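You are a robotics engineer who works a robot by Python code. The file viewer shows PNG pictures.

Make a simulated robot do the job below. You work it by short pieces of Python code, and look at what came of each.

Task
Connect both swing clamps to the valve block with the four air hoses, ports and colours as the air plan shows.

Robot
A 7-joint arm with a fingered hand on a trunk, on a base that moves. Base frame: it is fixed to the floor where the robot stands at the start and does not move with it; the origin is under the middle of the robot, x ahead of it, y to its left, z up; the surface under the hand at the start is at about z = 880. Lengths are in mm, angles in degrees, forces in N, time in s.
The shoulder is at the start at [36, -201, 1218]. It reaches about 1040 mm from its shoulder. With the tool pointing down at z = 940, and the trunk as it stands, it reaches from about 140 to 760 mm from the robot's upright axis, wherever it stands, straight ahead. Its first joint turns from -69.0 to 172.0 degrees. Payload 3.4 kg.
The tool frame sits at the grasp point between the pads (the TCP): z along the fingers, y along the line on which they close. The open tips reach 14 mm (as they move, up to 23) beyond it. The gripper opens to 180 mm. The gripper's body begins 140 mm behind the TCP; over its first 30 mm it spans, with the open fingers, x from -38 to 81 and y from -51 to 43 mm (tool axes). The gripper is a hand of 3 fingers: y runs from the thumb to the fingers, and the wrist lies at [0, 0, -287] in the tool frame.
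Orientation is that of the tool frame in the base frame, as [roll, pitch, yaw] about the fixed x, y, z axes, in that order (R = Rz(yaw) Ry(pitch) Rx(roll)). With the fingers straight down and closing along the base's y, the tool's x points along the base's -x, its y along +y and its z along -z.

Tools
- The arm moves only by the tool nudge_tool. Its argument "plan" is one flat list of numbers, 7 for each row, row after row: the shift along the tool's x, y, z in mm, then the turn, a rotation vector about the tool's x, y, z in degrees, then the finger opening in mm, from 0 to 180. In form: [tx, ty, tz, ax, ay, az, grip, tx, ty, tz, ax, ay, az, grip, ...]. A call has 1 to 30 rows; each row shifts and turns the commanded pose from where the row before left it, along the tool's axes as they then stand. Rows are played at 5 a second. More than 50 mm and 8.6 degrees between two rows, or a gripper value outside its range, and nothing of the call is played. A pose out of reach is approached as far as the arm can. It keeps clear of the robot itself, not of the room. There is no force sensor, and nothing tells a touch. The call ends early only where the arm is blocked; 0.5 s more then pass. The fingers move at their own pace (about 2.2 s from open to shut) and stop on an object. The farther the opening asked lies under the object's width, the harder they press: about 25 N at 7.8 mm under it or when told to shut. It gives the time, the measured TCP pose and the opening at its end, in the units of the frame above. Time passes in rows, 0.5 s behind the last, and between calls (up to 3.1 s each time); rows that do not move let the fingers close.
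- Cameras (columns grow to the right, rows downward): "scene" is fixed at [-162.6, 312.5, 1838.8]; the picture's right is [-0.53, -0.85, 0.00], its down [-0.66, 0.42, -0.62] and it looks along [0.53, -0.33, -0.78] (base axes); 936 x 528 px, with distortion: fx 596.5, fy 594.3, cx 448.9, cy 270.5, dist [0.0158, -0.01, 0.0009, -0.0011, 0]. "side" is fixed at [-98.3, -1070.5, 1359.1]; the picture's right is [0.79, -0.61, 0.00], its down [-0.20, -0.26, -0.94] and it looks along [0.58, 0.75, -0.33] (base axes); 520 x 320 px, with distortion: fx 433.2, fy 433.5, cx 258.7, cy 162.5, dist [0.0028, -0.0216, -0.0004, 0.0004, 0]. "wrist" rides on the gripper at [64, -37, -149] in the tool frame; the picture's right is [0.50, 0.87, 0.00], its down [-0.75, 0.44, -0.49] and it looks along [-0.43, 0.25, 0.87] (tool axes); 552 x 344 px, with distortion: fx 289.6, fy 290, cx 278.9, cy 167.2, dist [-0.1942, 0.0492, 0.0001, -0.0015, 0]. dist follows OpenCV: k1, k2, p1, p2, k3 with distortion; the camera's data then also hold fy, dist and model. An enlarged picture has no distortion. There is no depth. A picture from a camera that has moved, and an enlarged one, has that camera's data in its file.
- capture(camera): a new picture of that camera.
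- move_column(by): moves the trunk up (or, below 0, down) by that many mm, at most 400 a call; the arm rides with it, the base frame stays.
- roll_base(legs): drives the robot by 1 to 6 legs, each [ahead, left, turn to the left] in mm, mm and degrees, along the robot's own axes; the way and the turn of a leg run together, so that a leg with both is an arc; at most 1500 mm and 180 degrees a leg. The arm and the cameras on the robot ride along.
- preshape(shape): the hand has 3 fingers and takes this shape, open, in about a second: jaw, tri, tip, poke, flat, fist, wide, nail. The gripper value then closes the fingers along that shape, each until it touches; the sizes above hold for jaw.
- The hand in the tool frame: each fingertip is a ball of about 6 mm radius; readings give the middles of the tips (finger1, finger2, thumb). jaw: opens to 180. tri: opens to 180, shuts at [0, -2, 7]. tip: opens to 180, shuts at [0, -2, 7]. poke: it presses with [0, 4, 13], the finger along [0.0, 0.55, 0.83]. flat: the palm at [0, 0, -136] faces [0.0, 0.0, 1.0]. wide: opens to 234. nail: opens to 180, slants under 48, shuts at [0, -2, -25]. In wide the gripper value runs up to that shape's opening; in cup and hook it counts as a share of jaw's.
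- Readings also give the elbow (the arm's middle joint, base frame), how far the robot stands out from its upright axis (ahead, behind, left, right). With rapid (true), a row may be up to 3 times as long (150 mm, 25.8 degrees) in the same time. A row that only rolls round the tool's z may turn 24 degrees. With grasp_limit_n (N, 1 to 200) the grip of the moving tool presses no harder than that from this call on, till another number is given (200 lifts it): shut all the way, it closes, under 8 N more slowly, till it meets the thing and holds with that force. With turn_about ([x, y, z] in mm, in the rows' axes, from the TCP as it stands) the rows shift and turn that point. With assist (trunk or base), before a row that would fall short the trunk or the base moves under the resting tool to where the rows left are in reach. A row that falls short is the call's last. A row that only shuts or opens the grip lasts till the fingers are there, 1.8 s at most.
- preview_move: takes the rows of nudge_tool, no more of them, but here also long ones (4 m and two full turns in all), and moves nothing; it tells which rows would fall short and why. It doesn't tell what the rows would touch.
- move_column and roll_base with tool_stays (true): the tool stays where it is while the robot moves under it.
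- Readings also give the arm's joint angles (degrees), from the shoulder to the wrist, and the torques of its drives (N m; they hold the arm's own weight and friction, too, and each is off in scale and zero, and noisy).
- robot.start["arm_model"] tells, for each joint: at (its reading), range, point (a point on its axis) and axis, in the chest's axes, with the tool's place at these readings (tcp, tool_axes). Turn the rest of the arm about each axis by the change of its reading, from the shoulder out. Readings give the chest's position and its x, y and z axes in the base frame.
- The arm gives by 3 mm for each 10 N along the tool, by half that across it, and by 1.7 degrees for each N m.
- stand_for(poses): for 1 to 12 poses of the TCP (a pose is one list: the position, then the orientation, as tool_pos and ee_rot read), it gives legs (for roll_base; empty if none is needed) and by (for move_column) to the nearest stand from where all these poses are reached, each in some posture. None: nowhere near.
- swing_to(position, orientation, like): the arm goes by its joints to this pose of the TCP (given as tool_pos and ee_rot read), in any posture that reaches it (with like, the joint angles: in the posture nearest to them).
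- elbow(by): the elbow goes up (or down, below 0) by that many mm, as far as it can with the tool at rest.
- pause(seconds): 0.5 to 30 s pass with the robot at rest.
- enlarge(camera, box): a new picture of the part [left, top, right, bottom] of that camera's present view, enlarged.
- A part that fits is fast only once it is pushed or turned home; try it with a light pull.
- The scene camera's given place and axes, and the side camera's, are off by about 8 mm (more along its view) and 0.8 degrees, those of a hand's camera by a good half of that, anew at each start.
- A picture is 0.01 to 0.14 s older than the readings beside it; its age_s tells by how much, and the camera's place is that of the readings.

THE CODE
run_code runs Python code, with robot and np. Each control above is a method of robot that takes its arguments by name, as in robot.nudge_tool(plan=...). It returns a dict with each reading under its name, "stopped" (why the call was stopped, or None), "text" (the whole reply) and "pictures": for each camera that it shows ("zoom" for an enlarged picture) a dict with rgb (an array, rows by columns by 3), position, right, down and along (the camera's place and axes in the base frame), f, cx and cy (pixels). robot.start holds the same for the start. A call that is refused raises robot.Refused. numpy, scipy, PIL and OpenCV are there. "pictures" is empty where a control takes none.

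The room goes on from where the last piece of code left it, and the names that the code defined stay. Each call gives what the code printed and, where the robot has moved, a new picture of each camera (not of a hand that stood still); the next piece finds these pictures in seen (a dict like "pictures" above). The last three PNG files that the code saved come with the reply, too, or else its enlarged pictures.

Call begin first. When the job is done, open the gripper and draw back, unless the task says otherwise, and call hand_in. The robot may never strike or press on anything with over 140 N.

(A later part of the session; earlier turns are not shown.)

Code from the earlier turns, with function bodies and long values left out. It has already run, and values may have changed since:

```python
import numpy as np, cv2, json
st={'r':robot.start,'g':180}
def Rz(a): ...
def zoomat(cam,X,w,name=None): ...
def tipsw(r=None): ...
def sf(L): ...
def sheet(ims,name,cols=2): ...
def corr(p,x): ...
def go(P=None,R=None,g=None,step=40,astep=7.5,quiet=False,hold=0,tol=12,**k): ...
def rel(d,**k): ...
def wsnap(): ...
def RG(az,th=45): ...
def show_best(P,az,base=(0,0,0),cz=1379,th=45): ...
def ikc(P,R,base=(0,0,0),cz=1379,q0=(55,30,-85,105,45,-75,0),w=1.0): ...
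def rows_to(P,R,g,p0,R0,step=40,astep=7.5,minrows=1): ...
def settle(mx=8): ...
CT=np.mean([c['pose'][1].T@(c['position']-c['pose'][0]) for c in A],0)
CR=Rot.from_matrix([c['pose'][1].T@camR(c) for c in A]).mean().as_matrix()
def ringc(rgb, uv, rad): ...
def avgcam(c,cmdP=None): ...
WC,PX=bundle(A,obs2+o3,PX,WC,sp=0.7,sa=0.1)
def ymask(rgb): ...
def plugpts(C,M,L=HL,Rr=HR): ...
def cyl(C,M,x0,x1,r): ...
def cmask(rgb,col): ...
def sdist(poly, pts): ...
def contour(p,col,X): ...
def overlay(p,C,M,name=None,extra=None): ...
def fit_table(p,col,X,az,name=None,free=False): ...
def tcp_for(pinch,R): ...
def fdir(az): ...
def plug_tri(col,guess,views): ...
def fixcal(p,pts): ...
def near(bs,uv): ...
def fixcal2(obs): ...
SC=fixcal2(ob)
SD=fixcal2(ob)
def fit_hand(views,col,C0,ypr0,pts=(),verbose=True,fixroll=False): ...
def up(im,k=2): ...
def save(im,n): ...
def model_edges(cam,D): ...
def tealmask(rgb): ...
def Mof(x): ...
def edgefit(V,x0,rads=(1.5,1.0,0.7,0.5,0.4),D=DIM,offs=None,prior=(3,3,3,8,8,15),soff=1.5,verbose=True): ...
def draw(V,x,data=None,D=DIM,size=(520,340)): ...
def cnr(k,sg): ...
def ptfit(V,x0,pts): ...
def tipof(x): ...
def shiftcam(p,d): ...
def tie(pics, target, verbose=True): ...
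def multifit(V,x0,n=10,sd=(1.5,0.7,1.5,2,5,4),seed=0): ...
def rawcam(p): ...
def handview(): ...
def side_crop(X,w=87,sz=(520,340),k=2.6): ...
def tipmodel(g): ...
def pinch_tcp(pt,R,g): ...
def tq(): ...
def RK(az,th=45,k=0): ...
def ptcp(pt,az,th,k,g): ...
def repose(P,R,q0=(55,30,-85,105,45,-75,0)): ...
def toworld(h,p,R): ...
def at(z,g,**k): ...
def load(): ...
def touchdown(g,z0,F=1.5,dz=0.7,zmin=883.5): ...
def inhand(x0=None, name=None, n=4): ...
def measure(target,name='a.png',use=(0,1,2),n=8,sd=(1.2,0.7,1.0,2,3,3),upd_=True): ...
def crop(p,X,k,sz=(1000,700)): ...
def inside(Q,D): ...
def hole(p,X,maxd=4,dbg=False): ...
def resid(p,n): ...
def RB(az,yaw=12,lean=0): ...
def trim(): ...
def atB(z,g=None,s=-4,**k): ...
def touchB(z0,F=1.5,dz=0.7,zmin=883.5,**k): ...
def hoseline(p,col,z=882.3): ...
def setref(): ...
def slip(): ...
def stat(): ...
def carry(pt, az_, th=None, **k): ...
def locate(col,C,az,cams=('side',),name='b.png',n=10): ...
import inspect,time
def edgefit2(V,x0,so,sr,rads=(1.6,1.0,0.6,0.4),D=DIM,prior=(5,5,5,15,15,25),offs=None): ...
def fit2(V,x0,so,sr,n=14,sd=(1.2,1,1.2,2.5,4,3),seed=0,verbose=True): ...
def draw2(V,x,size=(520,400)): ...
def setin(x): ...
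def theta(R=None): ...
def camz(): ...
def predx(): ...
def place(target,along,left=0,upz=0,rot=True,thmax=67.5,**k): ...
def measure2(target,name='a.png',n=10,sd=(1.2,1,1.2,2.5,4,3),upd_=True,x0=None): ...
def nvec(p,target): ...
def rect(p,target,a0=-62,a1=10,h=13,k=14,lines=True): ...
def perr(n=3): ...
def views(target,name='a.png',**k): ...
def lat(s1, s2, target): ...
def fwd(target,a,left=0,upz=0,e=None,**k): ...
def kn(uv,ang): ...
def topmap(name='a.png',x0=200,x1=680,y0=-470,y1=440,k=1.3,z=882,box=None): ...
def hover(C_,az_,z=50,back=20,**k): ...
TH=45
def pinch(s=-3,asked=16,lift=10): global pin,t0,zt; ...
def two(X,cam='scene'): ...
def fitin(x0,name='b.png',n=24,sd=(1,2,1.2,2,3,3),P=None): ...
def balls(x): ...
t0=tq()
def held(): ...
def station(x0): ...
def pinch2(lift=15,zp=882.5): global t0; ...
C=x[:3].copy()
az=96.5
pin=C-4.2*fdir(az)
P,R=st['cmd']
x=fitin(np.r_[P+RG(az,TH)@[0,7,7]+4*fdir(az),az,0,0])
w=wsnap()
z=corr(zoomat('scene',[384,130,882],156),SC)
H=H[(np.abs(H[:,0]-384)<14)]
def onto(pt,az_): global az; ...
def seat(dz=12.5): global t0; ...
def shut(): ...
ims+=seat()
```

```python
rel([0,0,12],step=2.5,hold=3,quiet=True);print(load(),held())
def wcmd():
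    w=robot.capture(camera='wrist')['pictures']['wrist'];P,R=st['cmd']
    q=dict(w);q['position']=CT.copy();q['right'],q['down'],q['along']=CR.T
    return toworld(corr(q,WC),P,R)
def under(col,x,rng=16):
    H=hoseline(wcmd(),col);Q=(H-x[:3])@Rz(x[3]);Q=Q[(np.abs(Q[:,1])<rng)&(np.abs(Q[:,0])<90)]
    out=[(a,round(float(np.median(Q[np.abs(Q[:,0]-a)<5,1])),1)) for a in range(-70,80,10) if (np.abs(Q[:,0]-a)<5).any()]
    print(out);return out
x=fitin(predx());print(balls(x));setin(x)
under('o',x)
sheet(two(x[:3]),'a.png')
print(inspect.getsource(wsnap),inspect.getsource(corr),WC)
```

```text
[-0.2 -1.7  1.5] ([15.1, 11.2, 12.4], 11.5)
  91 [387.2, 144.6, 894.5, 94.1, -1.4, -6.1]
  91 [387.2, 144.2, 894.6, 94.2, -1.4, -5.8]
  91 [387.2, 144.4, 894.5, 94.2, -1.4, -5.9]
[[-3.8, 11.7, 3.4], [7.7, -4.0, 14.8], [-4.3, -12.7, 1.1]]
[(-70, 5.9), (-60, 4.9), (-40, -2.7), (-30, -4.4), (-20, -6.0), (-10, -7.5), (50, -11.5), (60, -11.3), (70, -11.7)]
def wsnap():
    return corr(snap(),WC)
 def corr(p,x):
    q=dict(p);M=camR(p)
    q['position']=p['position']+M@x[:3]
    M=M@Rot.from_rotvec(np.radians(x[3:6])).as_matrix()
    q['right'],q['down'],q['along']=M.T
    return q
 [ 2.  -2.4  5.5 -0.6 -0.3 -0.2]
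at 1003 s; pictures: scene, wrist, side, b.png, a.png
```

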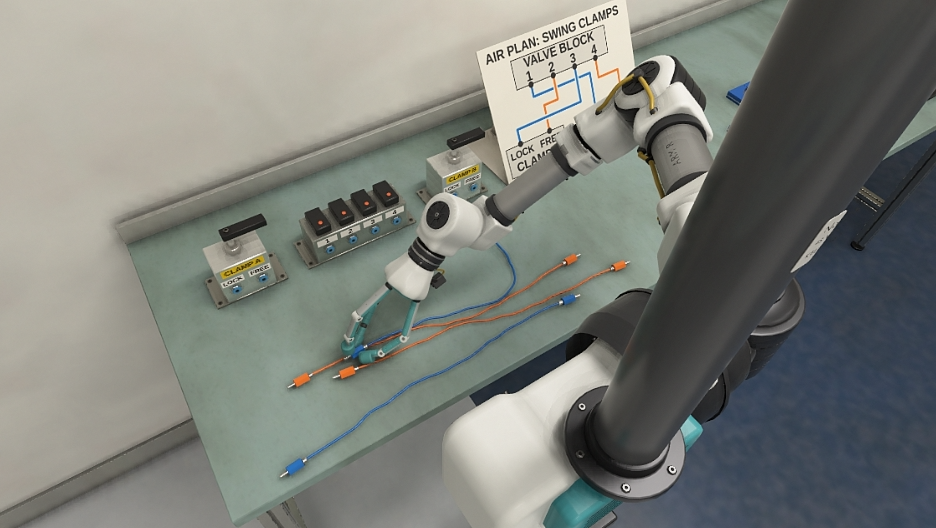

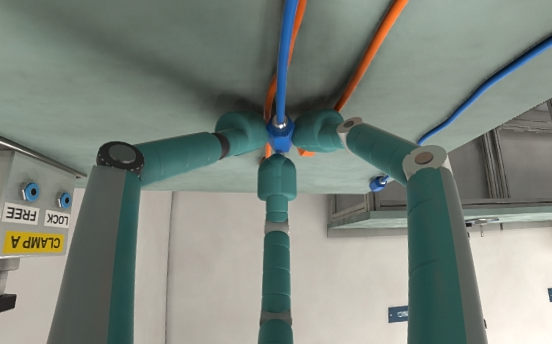

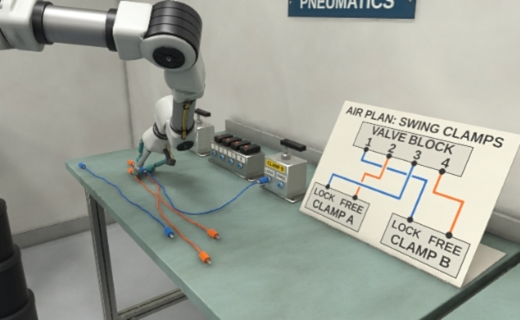

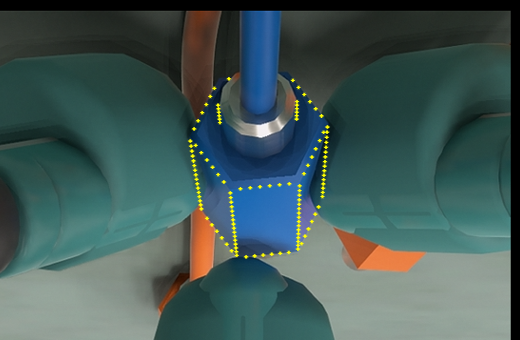

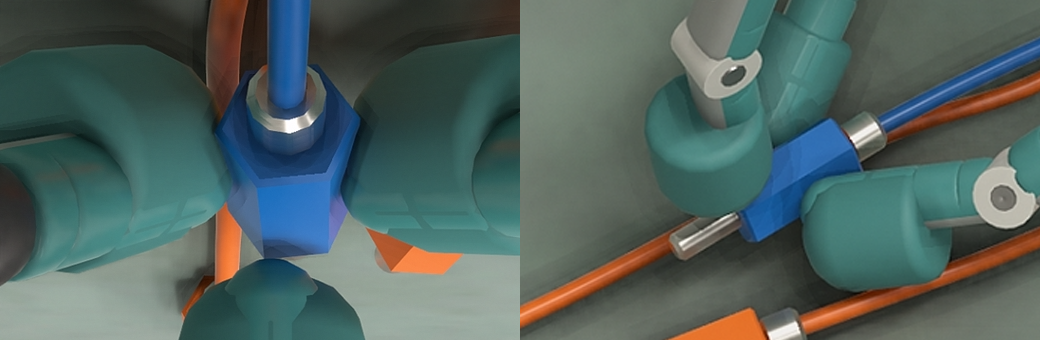

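```python
onto(x[:3]-8.0*fdir(x[3]+90),az-4)
x=predx();o=under('o',x);ims=two(x[:3])
sheet(ims,'a.png')
```

```text
([15.1, 11.2, 12.4], 11.5)
[(-70, 8.4), (-60, 8.0), (-50, 7.1), (-40, 5.1), (-30, 4.2)]
at 1004 s; pictures: scene, wrist, side, a.png
```

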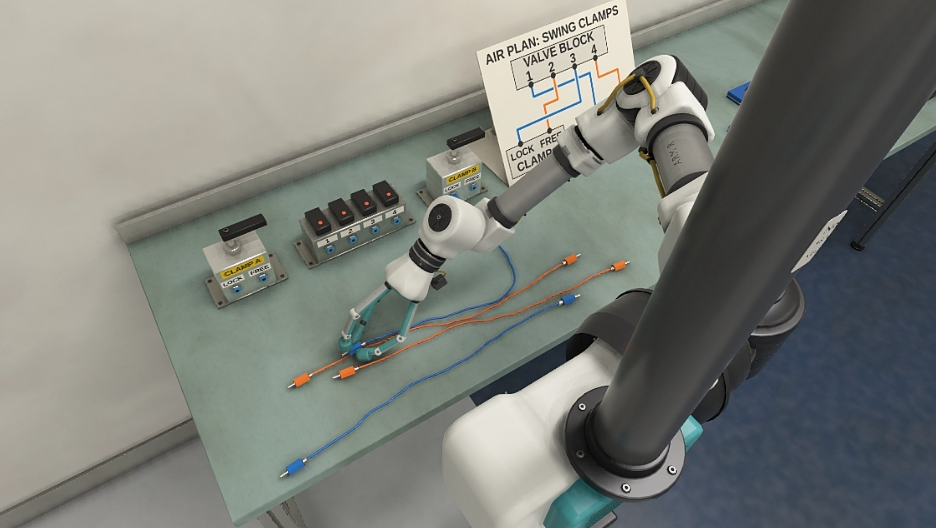

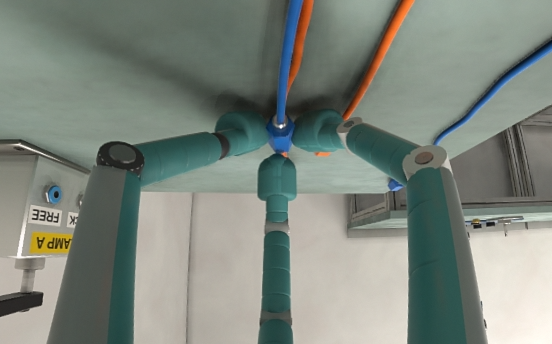

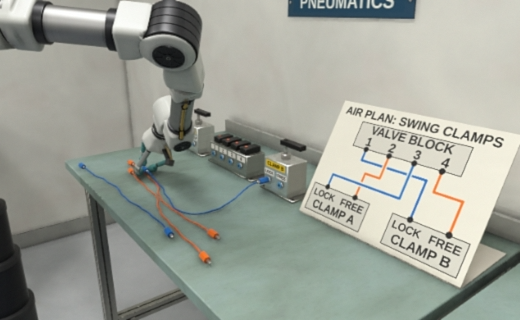

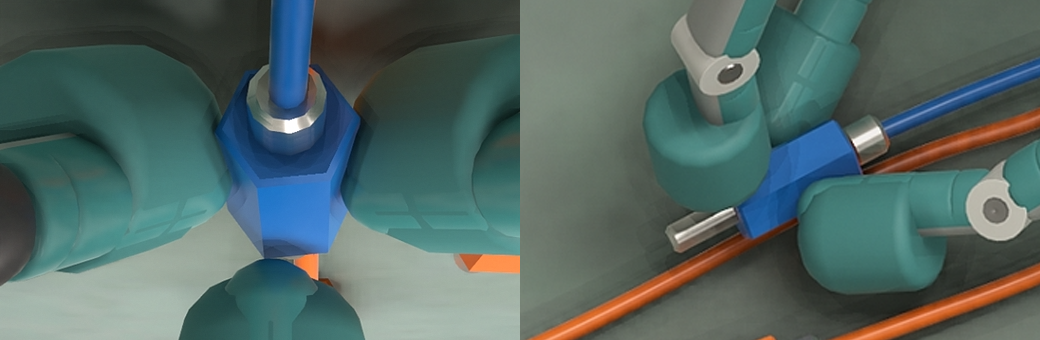

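```python
rel(1.2*fdir(az+90),hold=1,quiet=True)
ims=seat(12.5)
x=fitin(predx()+[0,0,4,0,0,0],sd=(1,2,2,2,3,3));print(balls(x))
sheet(ims,'a.png')
```

```text
[ 0.1  0.3 -0.8] ([15.1, 11.2, 12.4], 11.5) [891.1 904.5 891.5]
[-0.8 -0.6  2.2] ([14.1, 11.2, 12.2], 11.5) [889.5 900.7 887.6]
[ 0.  -2.1  7. ] ([15.9, 11.2, 11.8], 11.5) [889.6 900.8 888.7]
  84 [393.0, 145.1, 884.2, 89.4, -0.8, -1.4]
  74 [393.0, 148.4, 882.8, 89.5, -3.7, -1.7]
  66 [393.1, 147.7, 884.1, 89.8, 1.9, -2.7]
[[-3.9, 12.3, 2.3], [7.6, -3.6, 12.8], [-4.2, -13.2, 0.6]]
at 1009 s; pictures: scene, wrist, side, b.png, a.png
```

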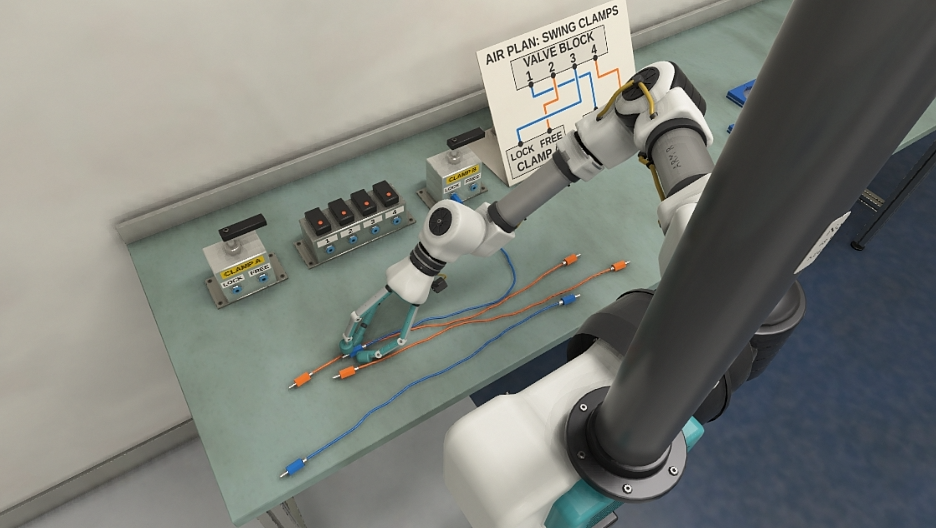

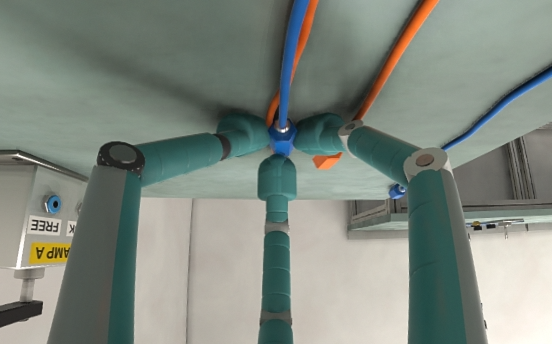

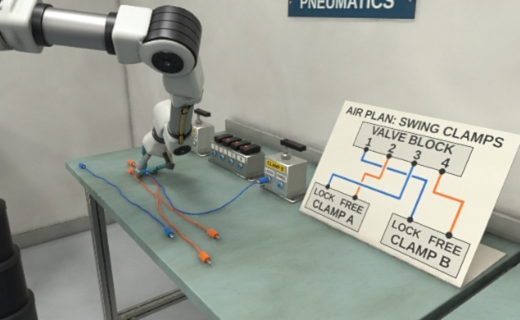

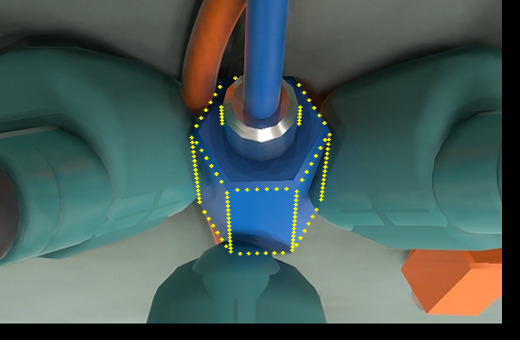

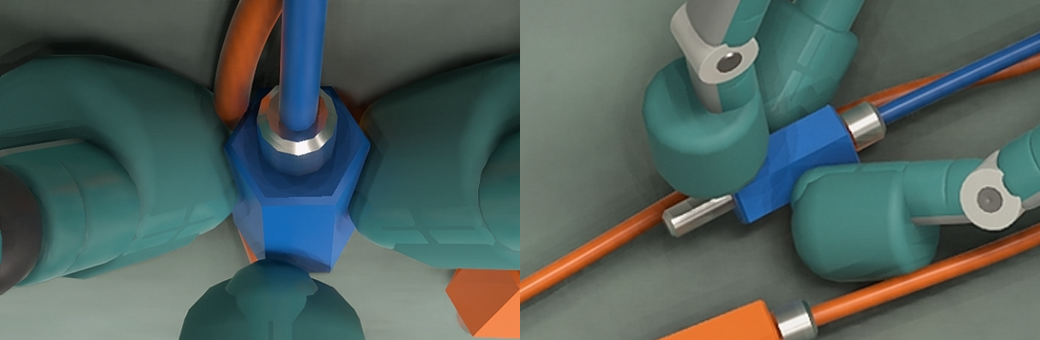

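```python
rel([0,0,12],step=2.5,hold=3,quiet=True);print(load(),held())
x=fitin(predx());print(balls(x));setin(x)
under('o',x)
sheet(two(x[:3]),'a.png');print(tipsw()[:,2])
```

```text
[ 0.1  0.8 -1.5] ([15.0, 11.2, 13.4], 11.5)
  94 [393.8, 145.0, 894.0, 90.7, -1.6, -6.8]
  94 [393.7, 144.7, 894.1, 90.7, -1.6, -6.7]
  93 [393.7, 144.8, 894.1, 90.7, -1.6, -6.7]
[[-2.8, 11.7, 4.5], [7.9, -4.5, 14.6], [-5.0, -13.5, 0.4]]
[(-70, 5.7), (-60, 4.5), (-50, 4.0), (-40, -2.9), (-30, -4.0), (-20, -5.2)]
[898.7 911.  897.6]
at 1011 s; pictures: scene, wrist, side, b.png, a.png
```

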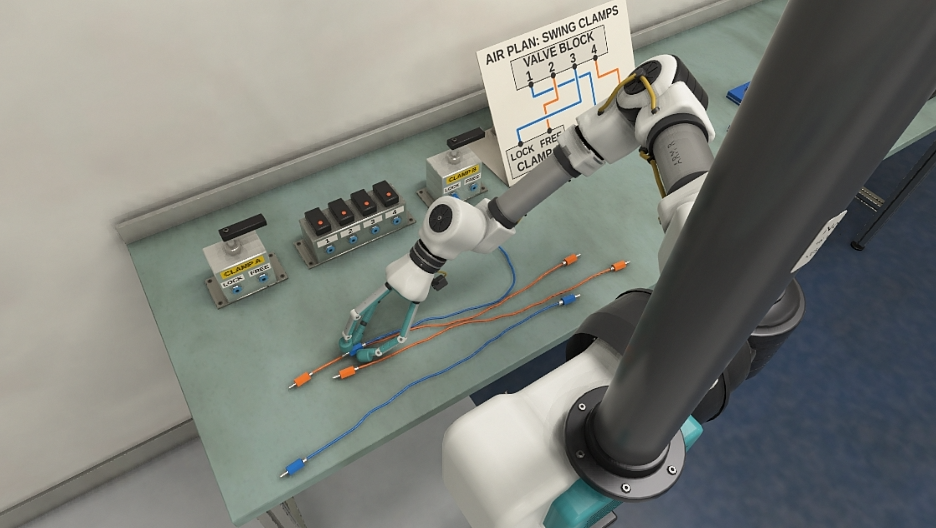

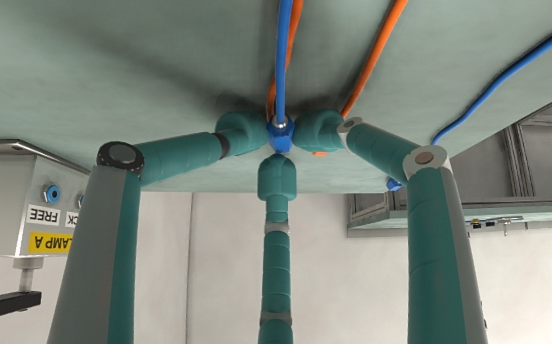

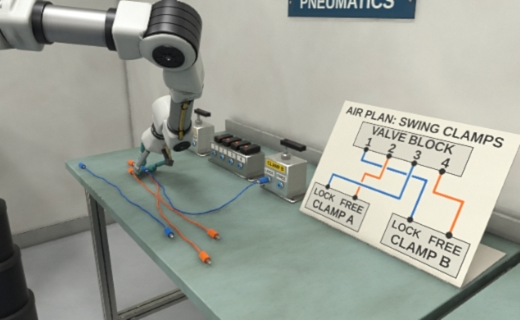

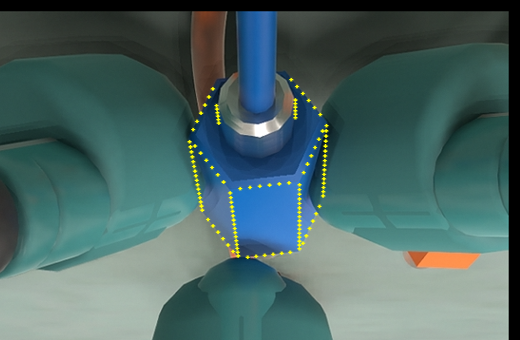

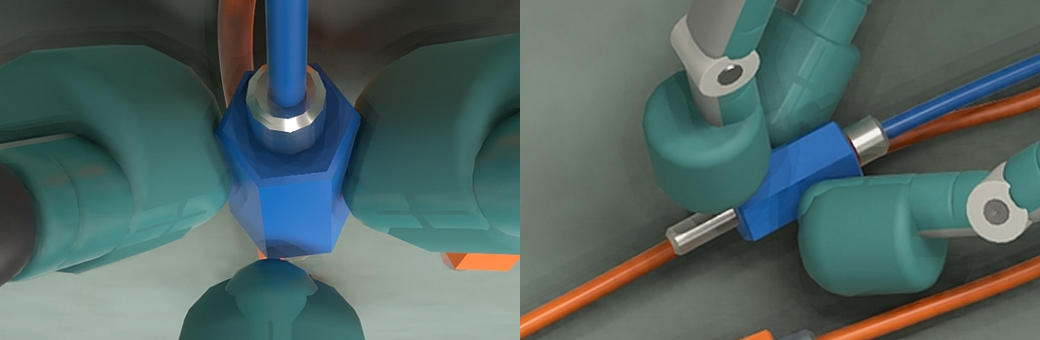

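```python
onto(x[:3]-4.3*fdir(x[3]+90),az)
ims=two(predx()[:3])
t0=tq();rel([0,0,-4.2],step=1.5,hold=3,quiet=True);print(load(),held());ims+=two(predx()[:3])
P,R=st['cmd'];pin=P+RG(az,TH)@[0,7,7];print(pin)
at(pin[2]-1,21.5,hold=4);print(load(),held())
at(886,21.5,hold=3,step=1.5);print(load(),held(),tipsw()[:,2]);ims+=two(predx()[:3]+[0,0,5])
x=fitin(np.r_[pin[:2]+4*fdir(az)[:2],888.5,az,-1,0],sd=(1,2,2,2,3,5));print(balls(x))
sheet(ims,'a.png')
```

```text
([15.0, 11.2, 13.4], 11.5)
[0.1 1.5 0.5] ([15.0, 11.2, 13.4], 11.5)
[400.  139.7 892.3]
[-0.1  1.1 -0.2] ([17.4, 16.2, 16.9], 22.4)
[-0.   0.6  2.8] ([17.4, 16.2, 16.0], 20.5) [888.3 905.3 888.7]
  122 [398.7, 146.2, 885.5, 90.4, -0.9, -4.8]
  121 [398.7, 146.2, 885.5, 90.4, -0.9, -4.8]
  120 [398.7, 146.2, 885.5, 90.4, -0.9, -4.8]
[[-6.7, 13.8, 2.2], [11.1, -3.5, 17.5], [-7.1, -15.1, 0.1]]
at 1018 s; pictures: scene, wrist, side, b.png, a.png
```

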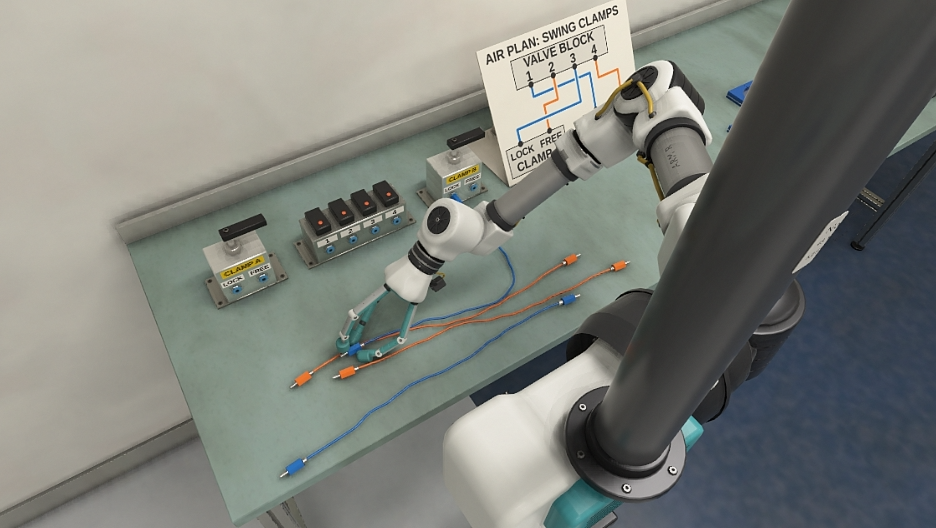

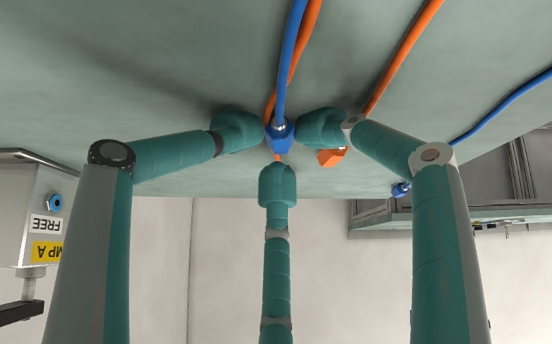

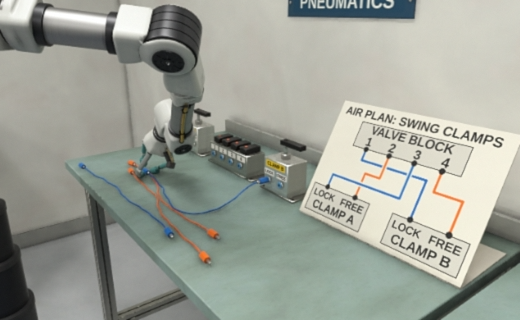

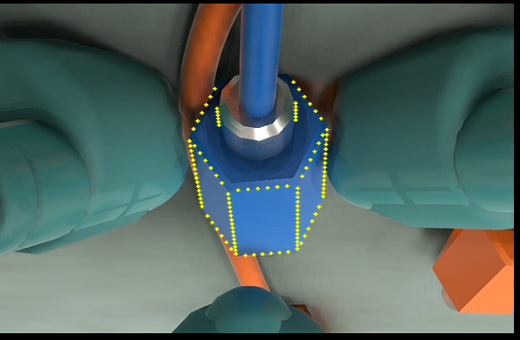

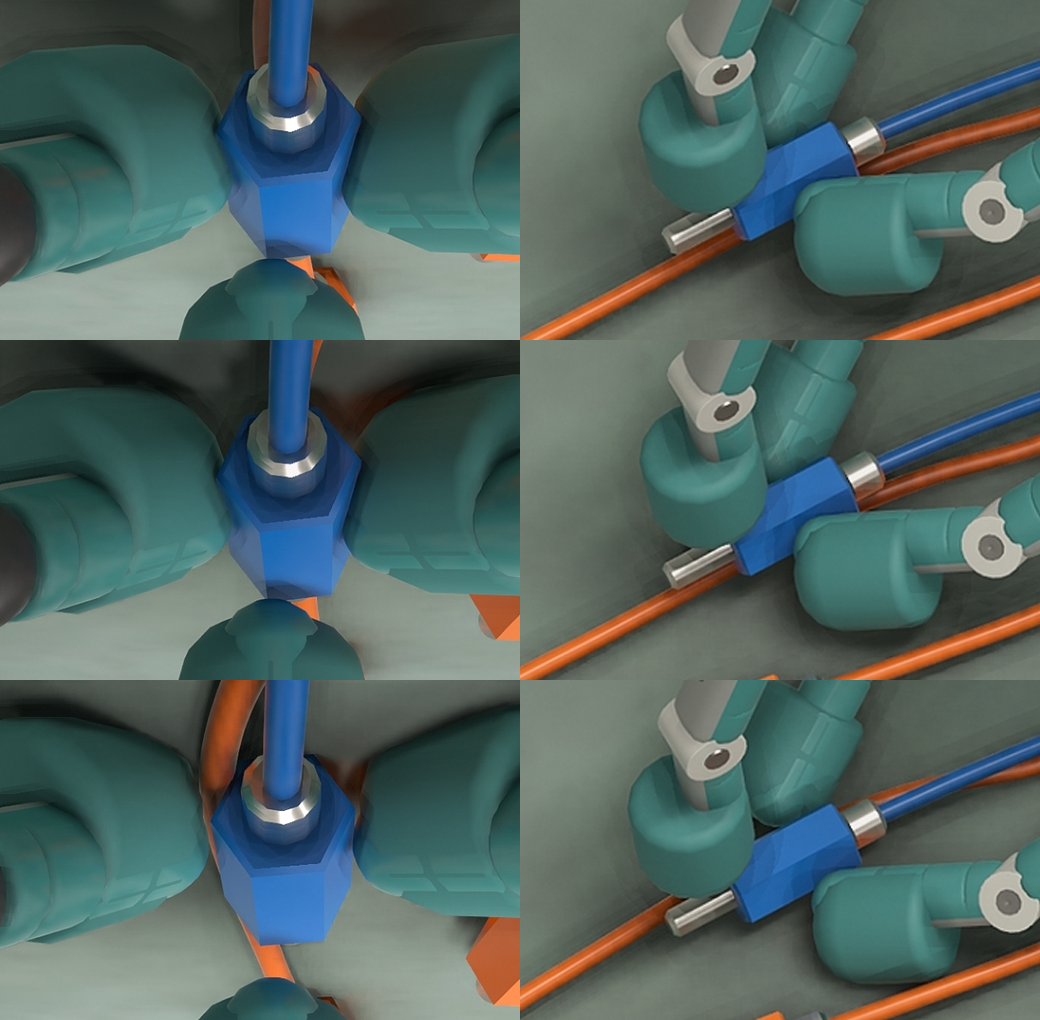

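```python
C=x[:3].copy();az=90;pin=C-4.5*fdir(az)+[0.3,0,0]
at(889,21.5,hold=2,step=1.5);t0=tq()
at(883,21.5,hold=2,step=2);print(load())
at(883,16,hold=6,grasp_limit_n=6);print(load(),held())
rel([0,0,14],step=2.5,hold=2,quiet=True);print(load(),held())
P,R=st['cmd'];x=fitin(np.r_[P+RG(az,TH)@[0,7,7]+4*fdir(az)-[0,0,1.5],az,-1,-3]);print(balls(x));setin(x)
sheet(two(x[:3]),'a.png')
```

```text
[ 0.6  0.3 10.1]
[2.1 0.7 6.7] ([13.7, 10.9, 13.2], 19.4)
[-0.1  0.1 -0.6] ([14.1, 10.1, 13.9], 14.8)
  82 [398.5, 145.1, 896.9, 87.7, 1.9, -14.4]
  80 [398.4, 145.0, 896.5, 87.1, -0.5, -13.9]
  78 [398.4, 145.4, 896.4, 87.1, -0.5, -14.1]
[[-2.8, 11.8, 4.1], [7.5, -3.4, 12.7], [-2.6, -12.1, -3.5]]
at 1026 s; pictures: scene, wrist, side, b.png, a.png
```

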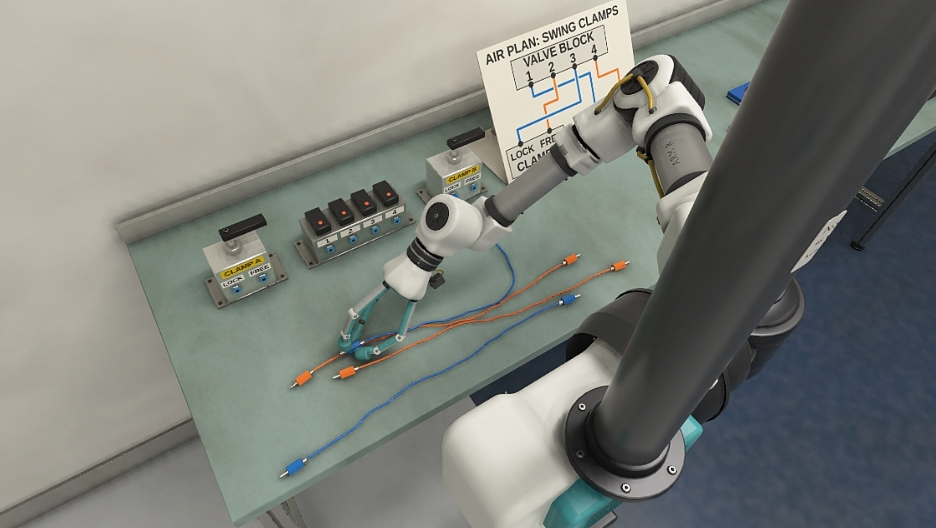

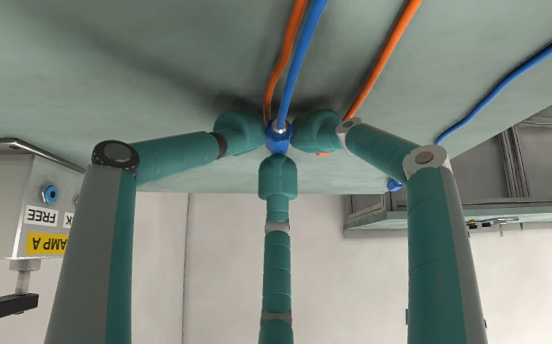

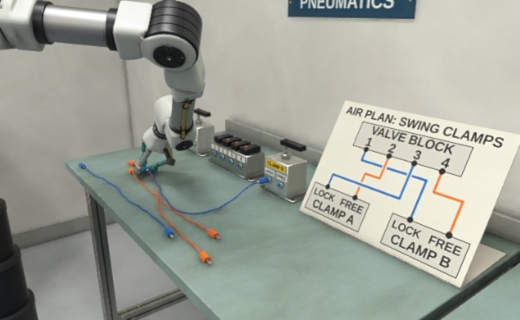

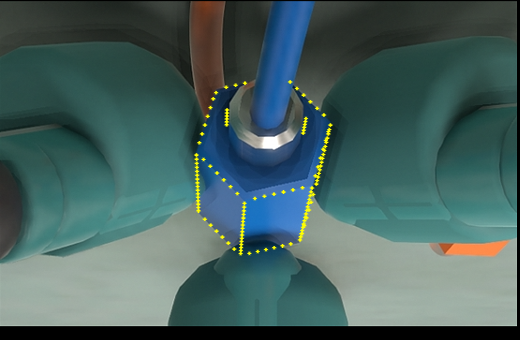

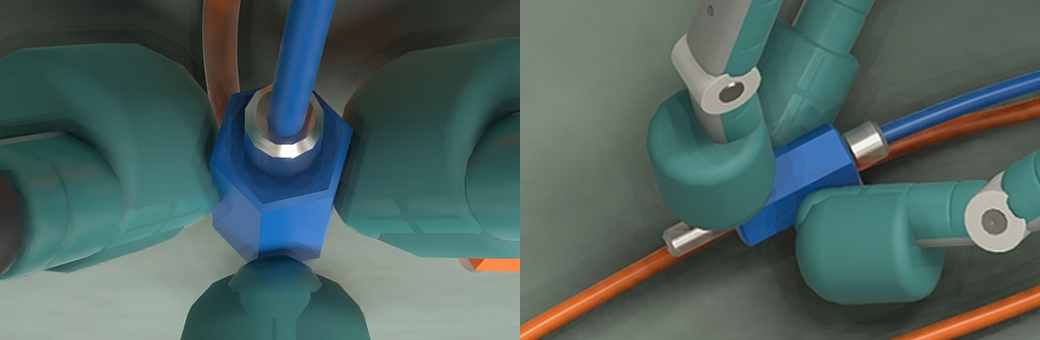

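```python
rel([0,0,9],step=3,hold=3,quiet=True);print(held())
def onbench(col,C0,az0,cam='scene',n=10):
    z=corr(zoomat(cam,C0,156 if cam=='scene' else 87),SC if cam=='scene' else SD);C1,a1=fit_table(z,col,C0,az0)
    rg=np.random.default_rng(0);out=[]
    for i in range(n):
        s,l,a=(rg.normal(size=3)*[1.5,0.7,2] if i else (0,0,0))
        out.append(edgefit2([z],np.r_[(C1+s*fdir(a1)+l*fdir(a1+90))[:2],886.7,a1+a,-1,0],(0.01,),(0.25,),prior=(6,6,0.05,8,1,1)))
    x=max(out,key=lambda o:o[1])[0];print('bench',x[:6].round(1).tolist());return x,z
def heldscene(cam='scene',n=10):
    xp=predx();z=corr(zoomat(cam,xp[:3],156 if cam=='scene' else 87),SC if cam=='scene' else SD);rg=np.random.default_rng(0);out=[]
    for i in range(n):
        out.append(edgefit2([z],xp+(rg.normal(size=6)*[1.5,1.5,0,1,0,0] if i else 0),(0.01,),(0.25,),prior=(6,6,0.05,4,1.5,3)))
    x=max(out,key=lambda o:o[1])[0];print('held',x[:6].round(1).tolist(),'pred',xp.round(1).tolist());return x,z
xo,zo=onbench('o',np.array([362,178,886.7]),84)
xh,zh=heldscene()
sheet(draw2([zo],xo)+draw2([zh],xh),'a.png')
```

```text
([14.7, 12.6, 13.9], 14.5)
plug [360.46, 177.1, 82.8] med res 0.22 249
bench [360.7, 177.3, 886.7, 82.3, -0.5, -0.0]
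held [394.0, 143.9, 905.9, 84.5, 1.4, -18.4] pred [398.5, 145.1, 905.9, 87.7, 1.9, -14.4]
at 1028 s; pictures: scene, wrist, side, a.png
```

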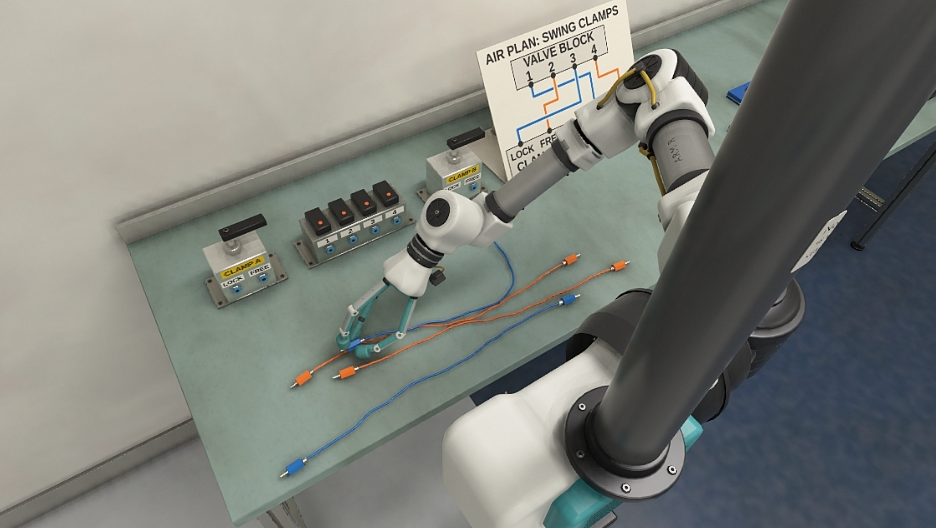

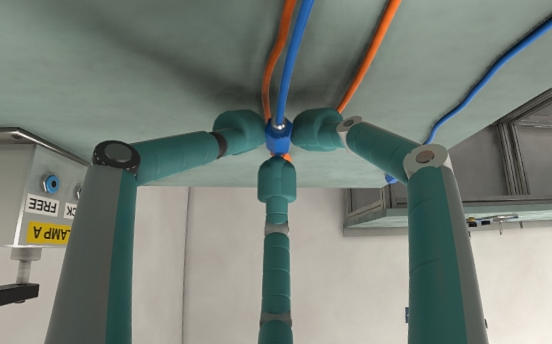

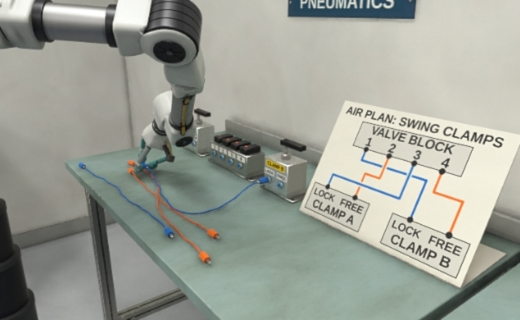

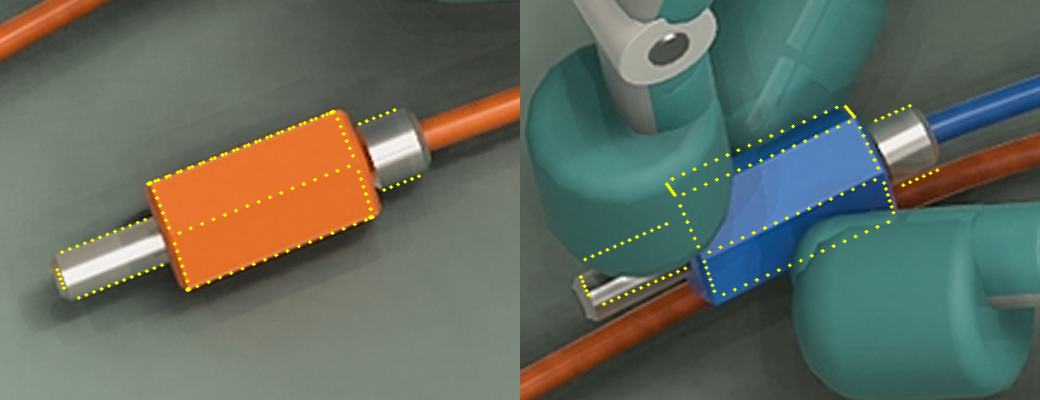

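```python
xp=predx();tgt=xp[:3]+[-33,32.5,0]
onto(tgt,az-5.2);go(hold=2,quiet=True)
rel([0,0,-3],step=1.5,hold=2,quiet=True)
x=fitin(predx(),sd=(1,2,1.2,2,3,6));print(balls(x));setin(x)
xp=predx();ims=two(xp[:3]);ims+=[side_crop(xp[:3])]
under('o',x)
sheet(ims,'a.png')
```

```text
([14.7, 12.6, 13.9], 14.5)
  98 [365.3, 178.3, 902.3, 85.1, -3.1, -17.1]
  98 [365.3, 178.4, 902.2, 85.1, -3.1, -17.1]
  98 [365.3, 178.5, 902.2, 85.1, -3.1, -17.2]
[[-3.7, 11.4, 4.7], [10.9, -5.4, 12.6], [-3.8, -12.3, -3.2]]
[(-70, 4.4), (-60, 4.3), (-50, 4.0), (-40, 3.7), (-30, 3.8), (-20, 3.4), (-10, 6.9), (0, -5.3), (10, -5.7), (20, -7.4)]
at 1034 s; pictures: scene, wrist, side, b.png, a.png
```

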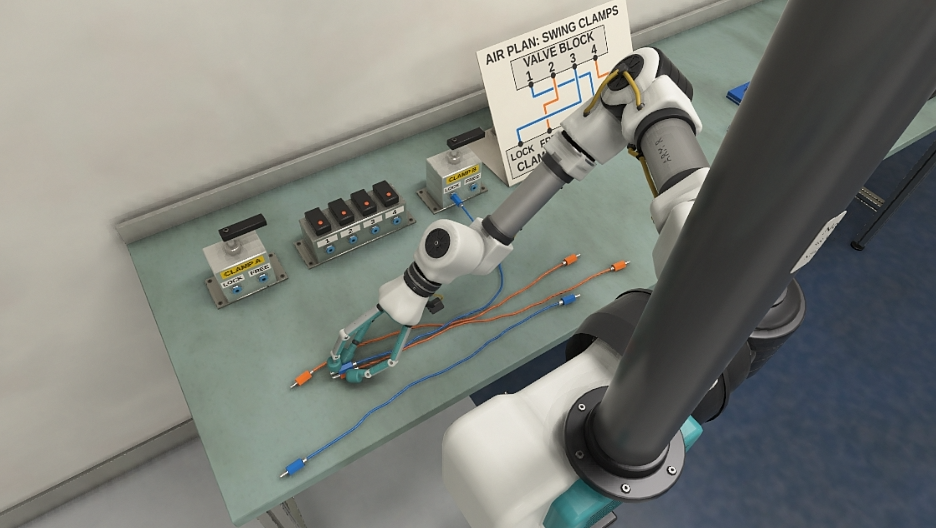

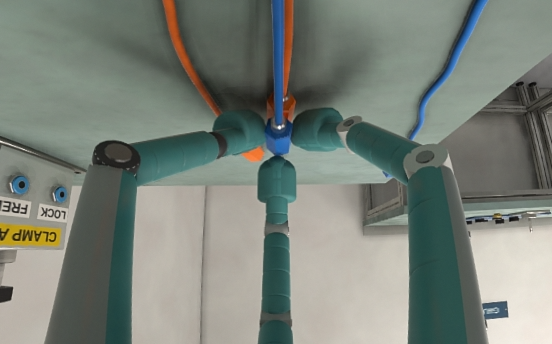

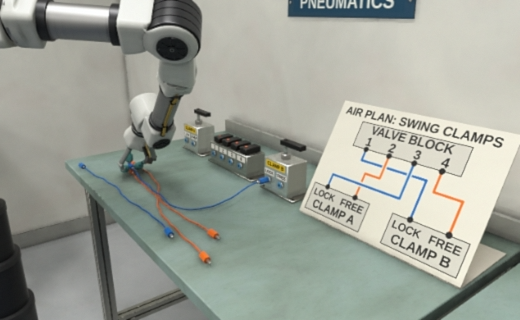

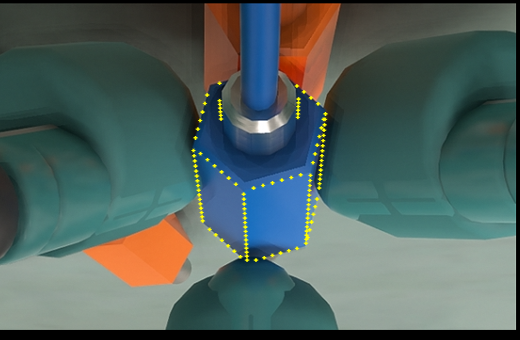

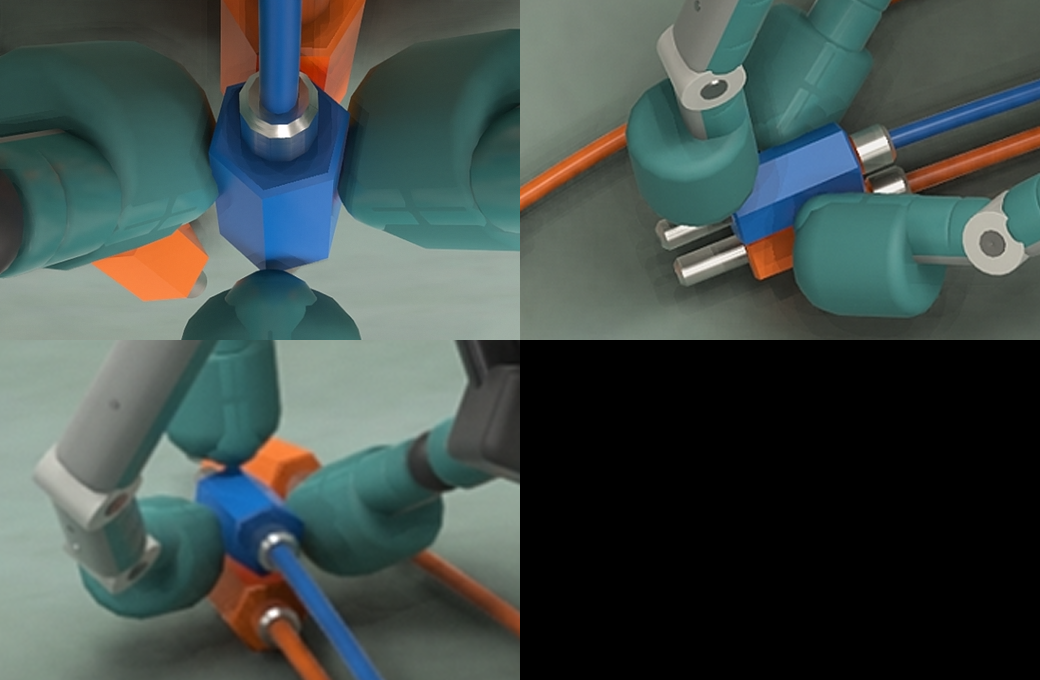

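```python
t0=tq();rel(0.7*fdir(az+90),quiet=True);ims=[]
for d in (3,2.5,2.5):
    rel([0,0,-d],step=1.5,hold=3,quiet=True);print(load(),held());ims+=[handview()['rgb'][:340,:520],side_crop(xp[:3])]
x=fitin(predx()+[0,0,3.5,0,0,10],sd=(1,2,2,2,3,6));print(balls(x))
sheet(ims,'a.png')
```

```text
[-0.2 -1.8  3. ] ([14.7, 12.7, 13.9], 14.8)
[-0.2 -0.7  3.4] ([14.4, 12.7, 13.9], 14.7)
[ 0.8 -1.1  5. ] ([13.8, 14.8, 14.1], 14.9)
  114 [365.2, 179.8, 900.0, 85.9, 3.0, -0.6]
  94 [365.4, 180.1, 899.5, 86.9, 1.0, -1.4]
  94 [365.4, 180.1, 899.5, 86.9, 1.1, -1.4]
[[-5.1, 11.7, -5.3], [9.8, -1.6, 10.5], [-5.8, -12.0, -6.0]]
at 1037 s; pictures: scene, wrist, side, b.png, a.png
```

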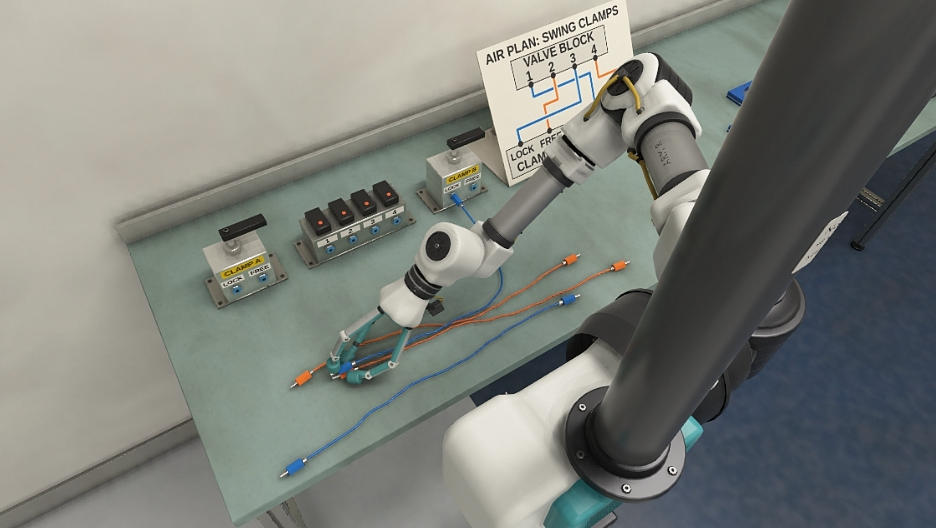

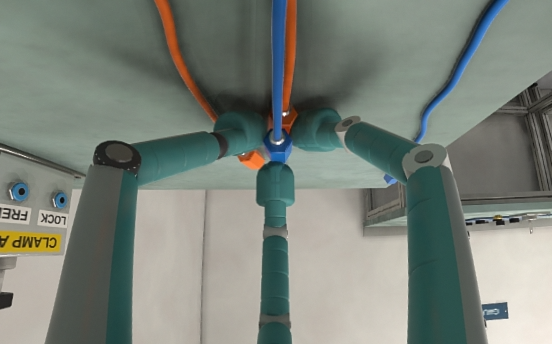

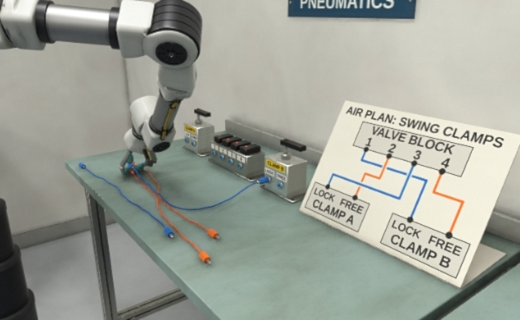

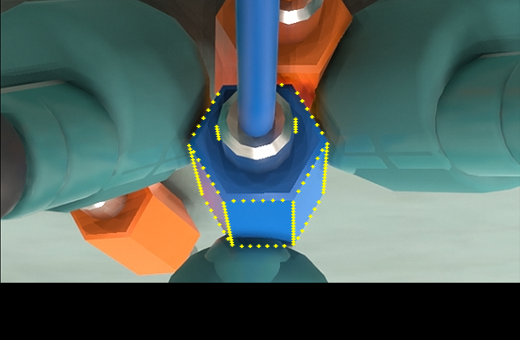

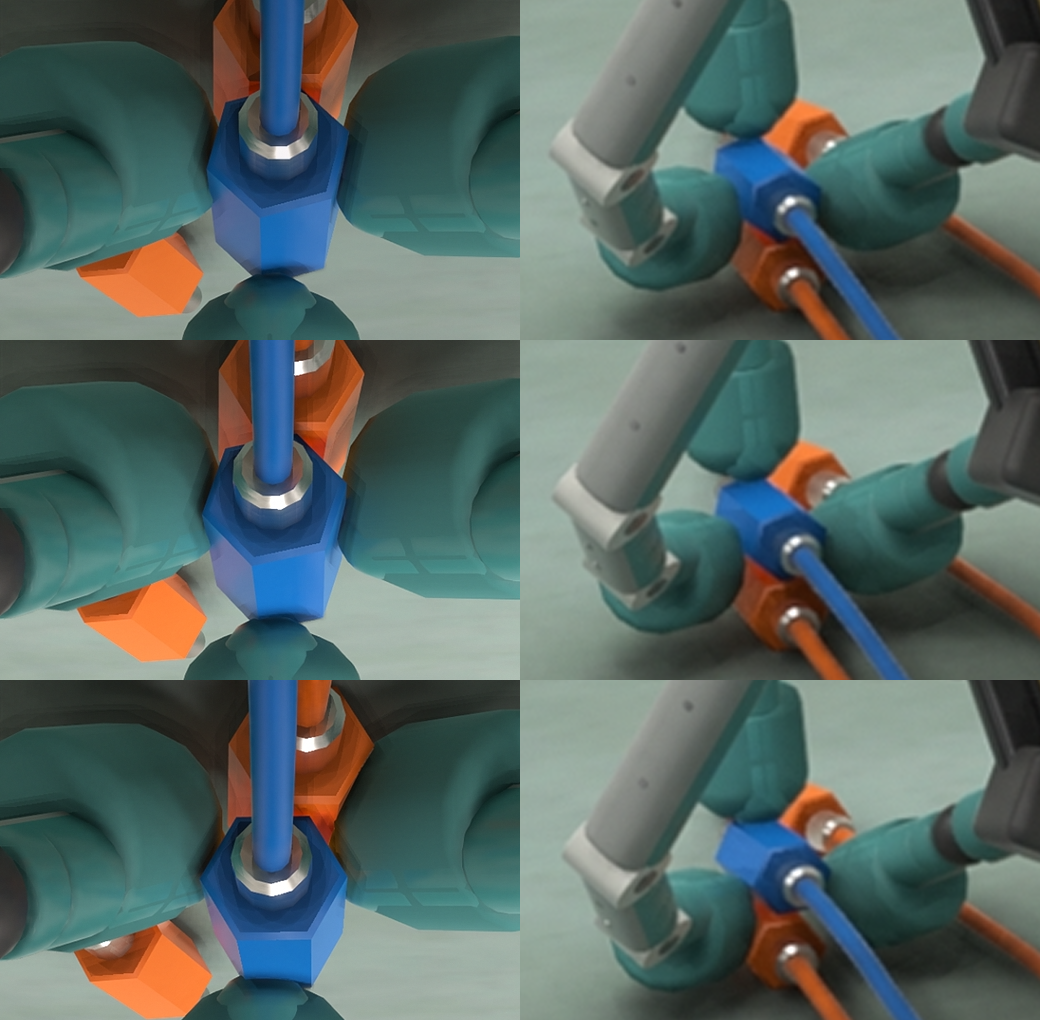

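```python
setin(x)
rel([0,0,2.2],hold=1,quiet=True);go(g=0,hold=8,grasp_limit_n=12,quiet=True);print(load(),held())
ims=[handview()['rgb'][:340,:520],side_crop(xp[:3])]
rel([0,0,18],step=3,hold=3,quiet=True);print(load(),held())
P,R=st['cmd'];x=fitin(np.r_[P+RG(az,TH)@[0,2.5,7]+[0,0,1],az+2,12,0],n=30,sd=(1,2,1.2,2,4,3));print(balls(x));setin(x)
ims+=[handview()['rgb'][:340,:520],side_crop(x[:3])];sheet(ims,'a.png')
```

```text
[-0.1  0.3  1.5] ([12.5, 13.3, 11.7], 15.5)
[-0.2 -1.6  1.4] ([11.8, 11.4, 11.6], 14.1)
  86 [365.5, 178.2, 920.2, 85.7, 16.7, -2.0]
  82 [365.5, 178.3, 920.2, 85.7, 16.7, -1.5]
  82 [365.5, 178.5, 920.1, 85.8, 16.6, -1.9]
[[-2.2, 10.6, -4.3], [6.7, -1.6, 9.9], [-2.5, -9.4, -5.5]]
at 1043 s; pictures: scene, wrist, side, b.png, a.png
```

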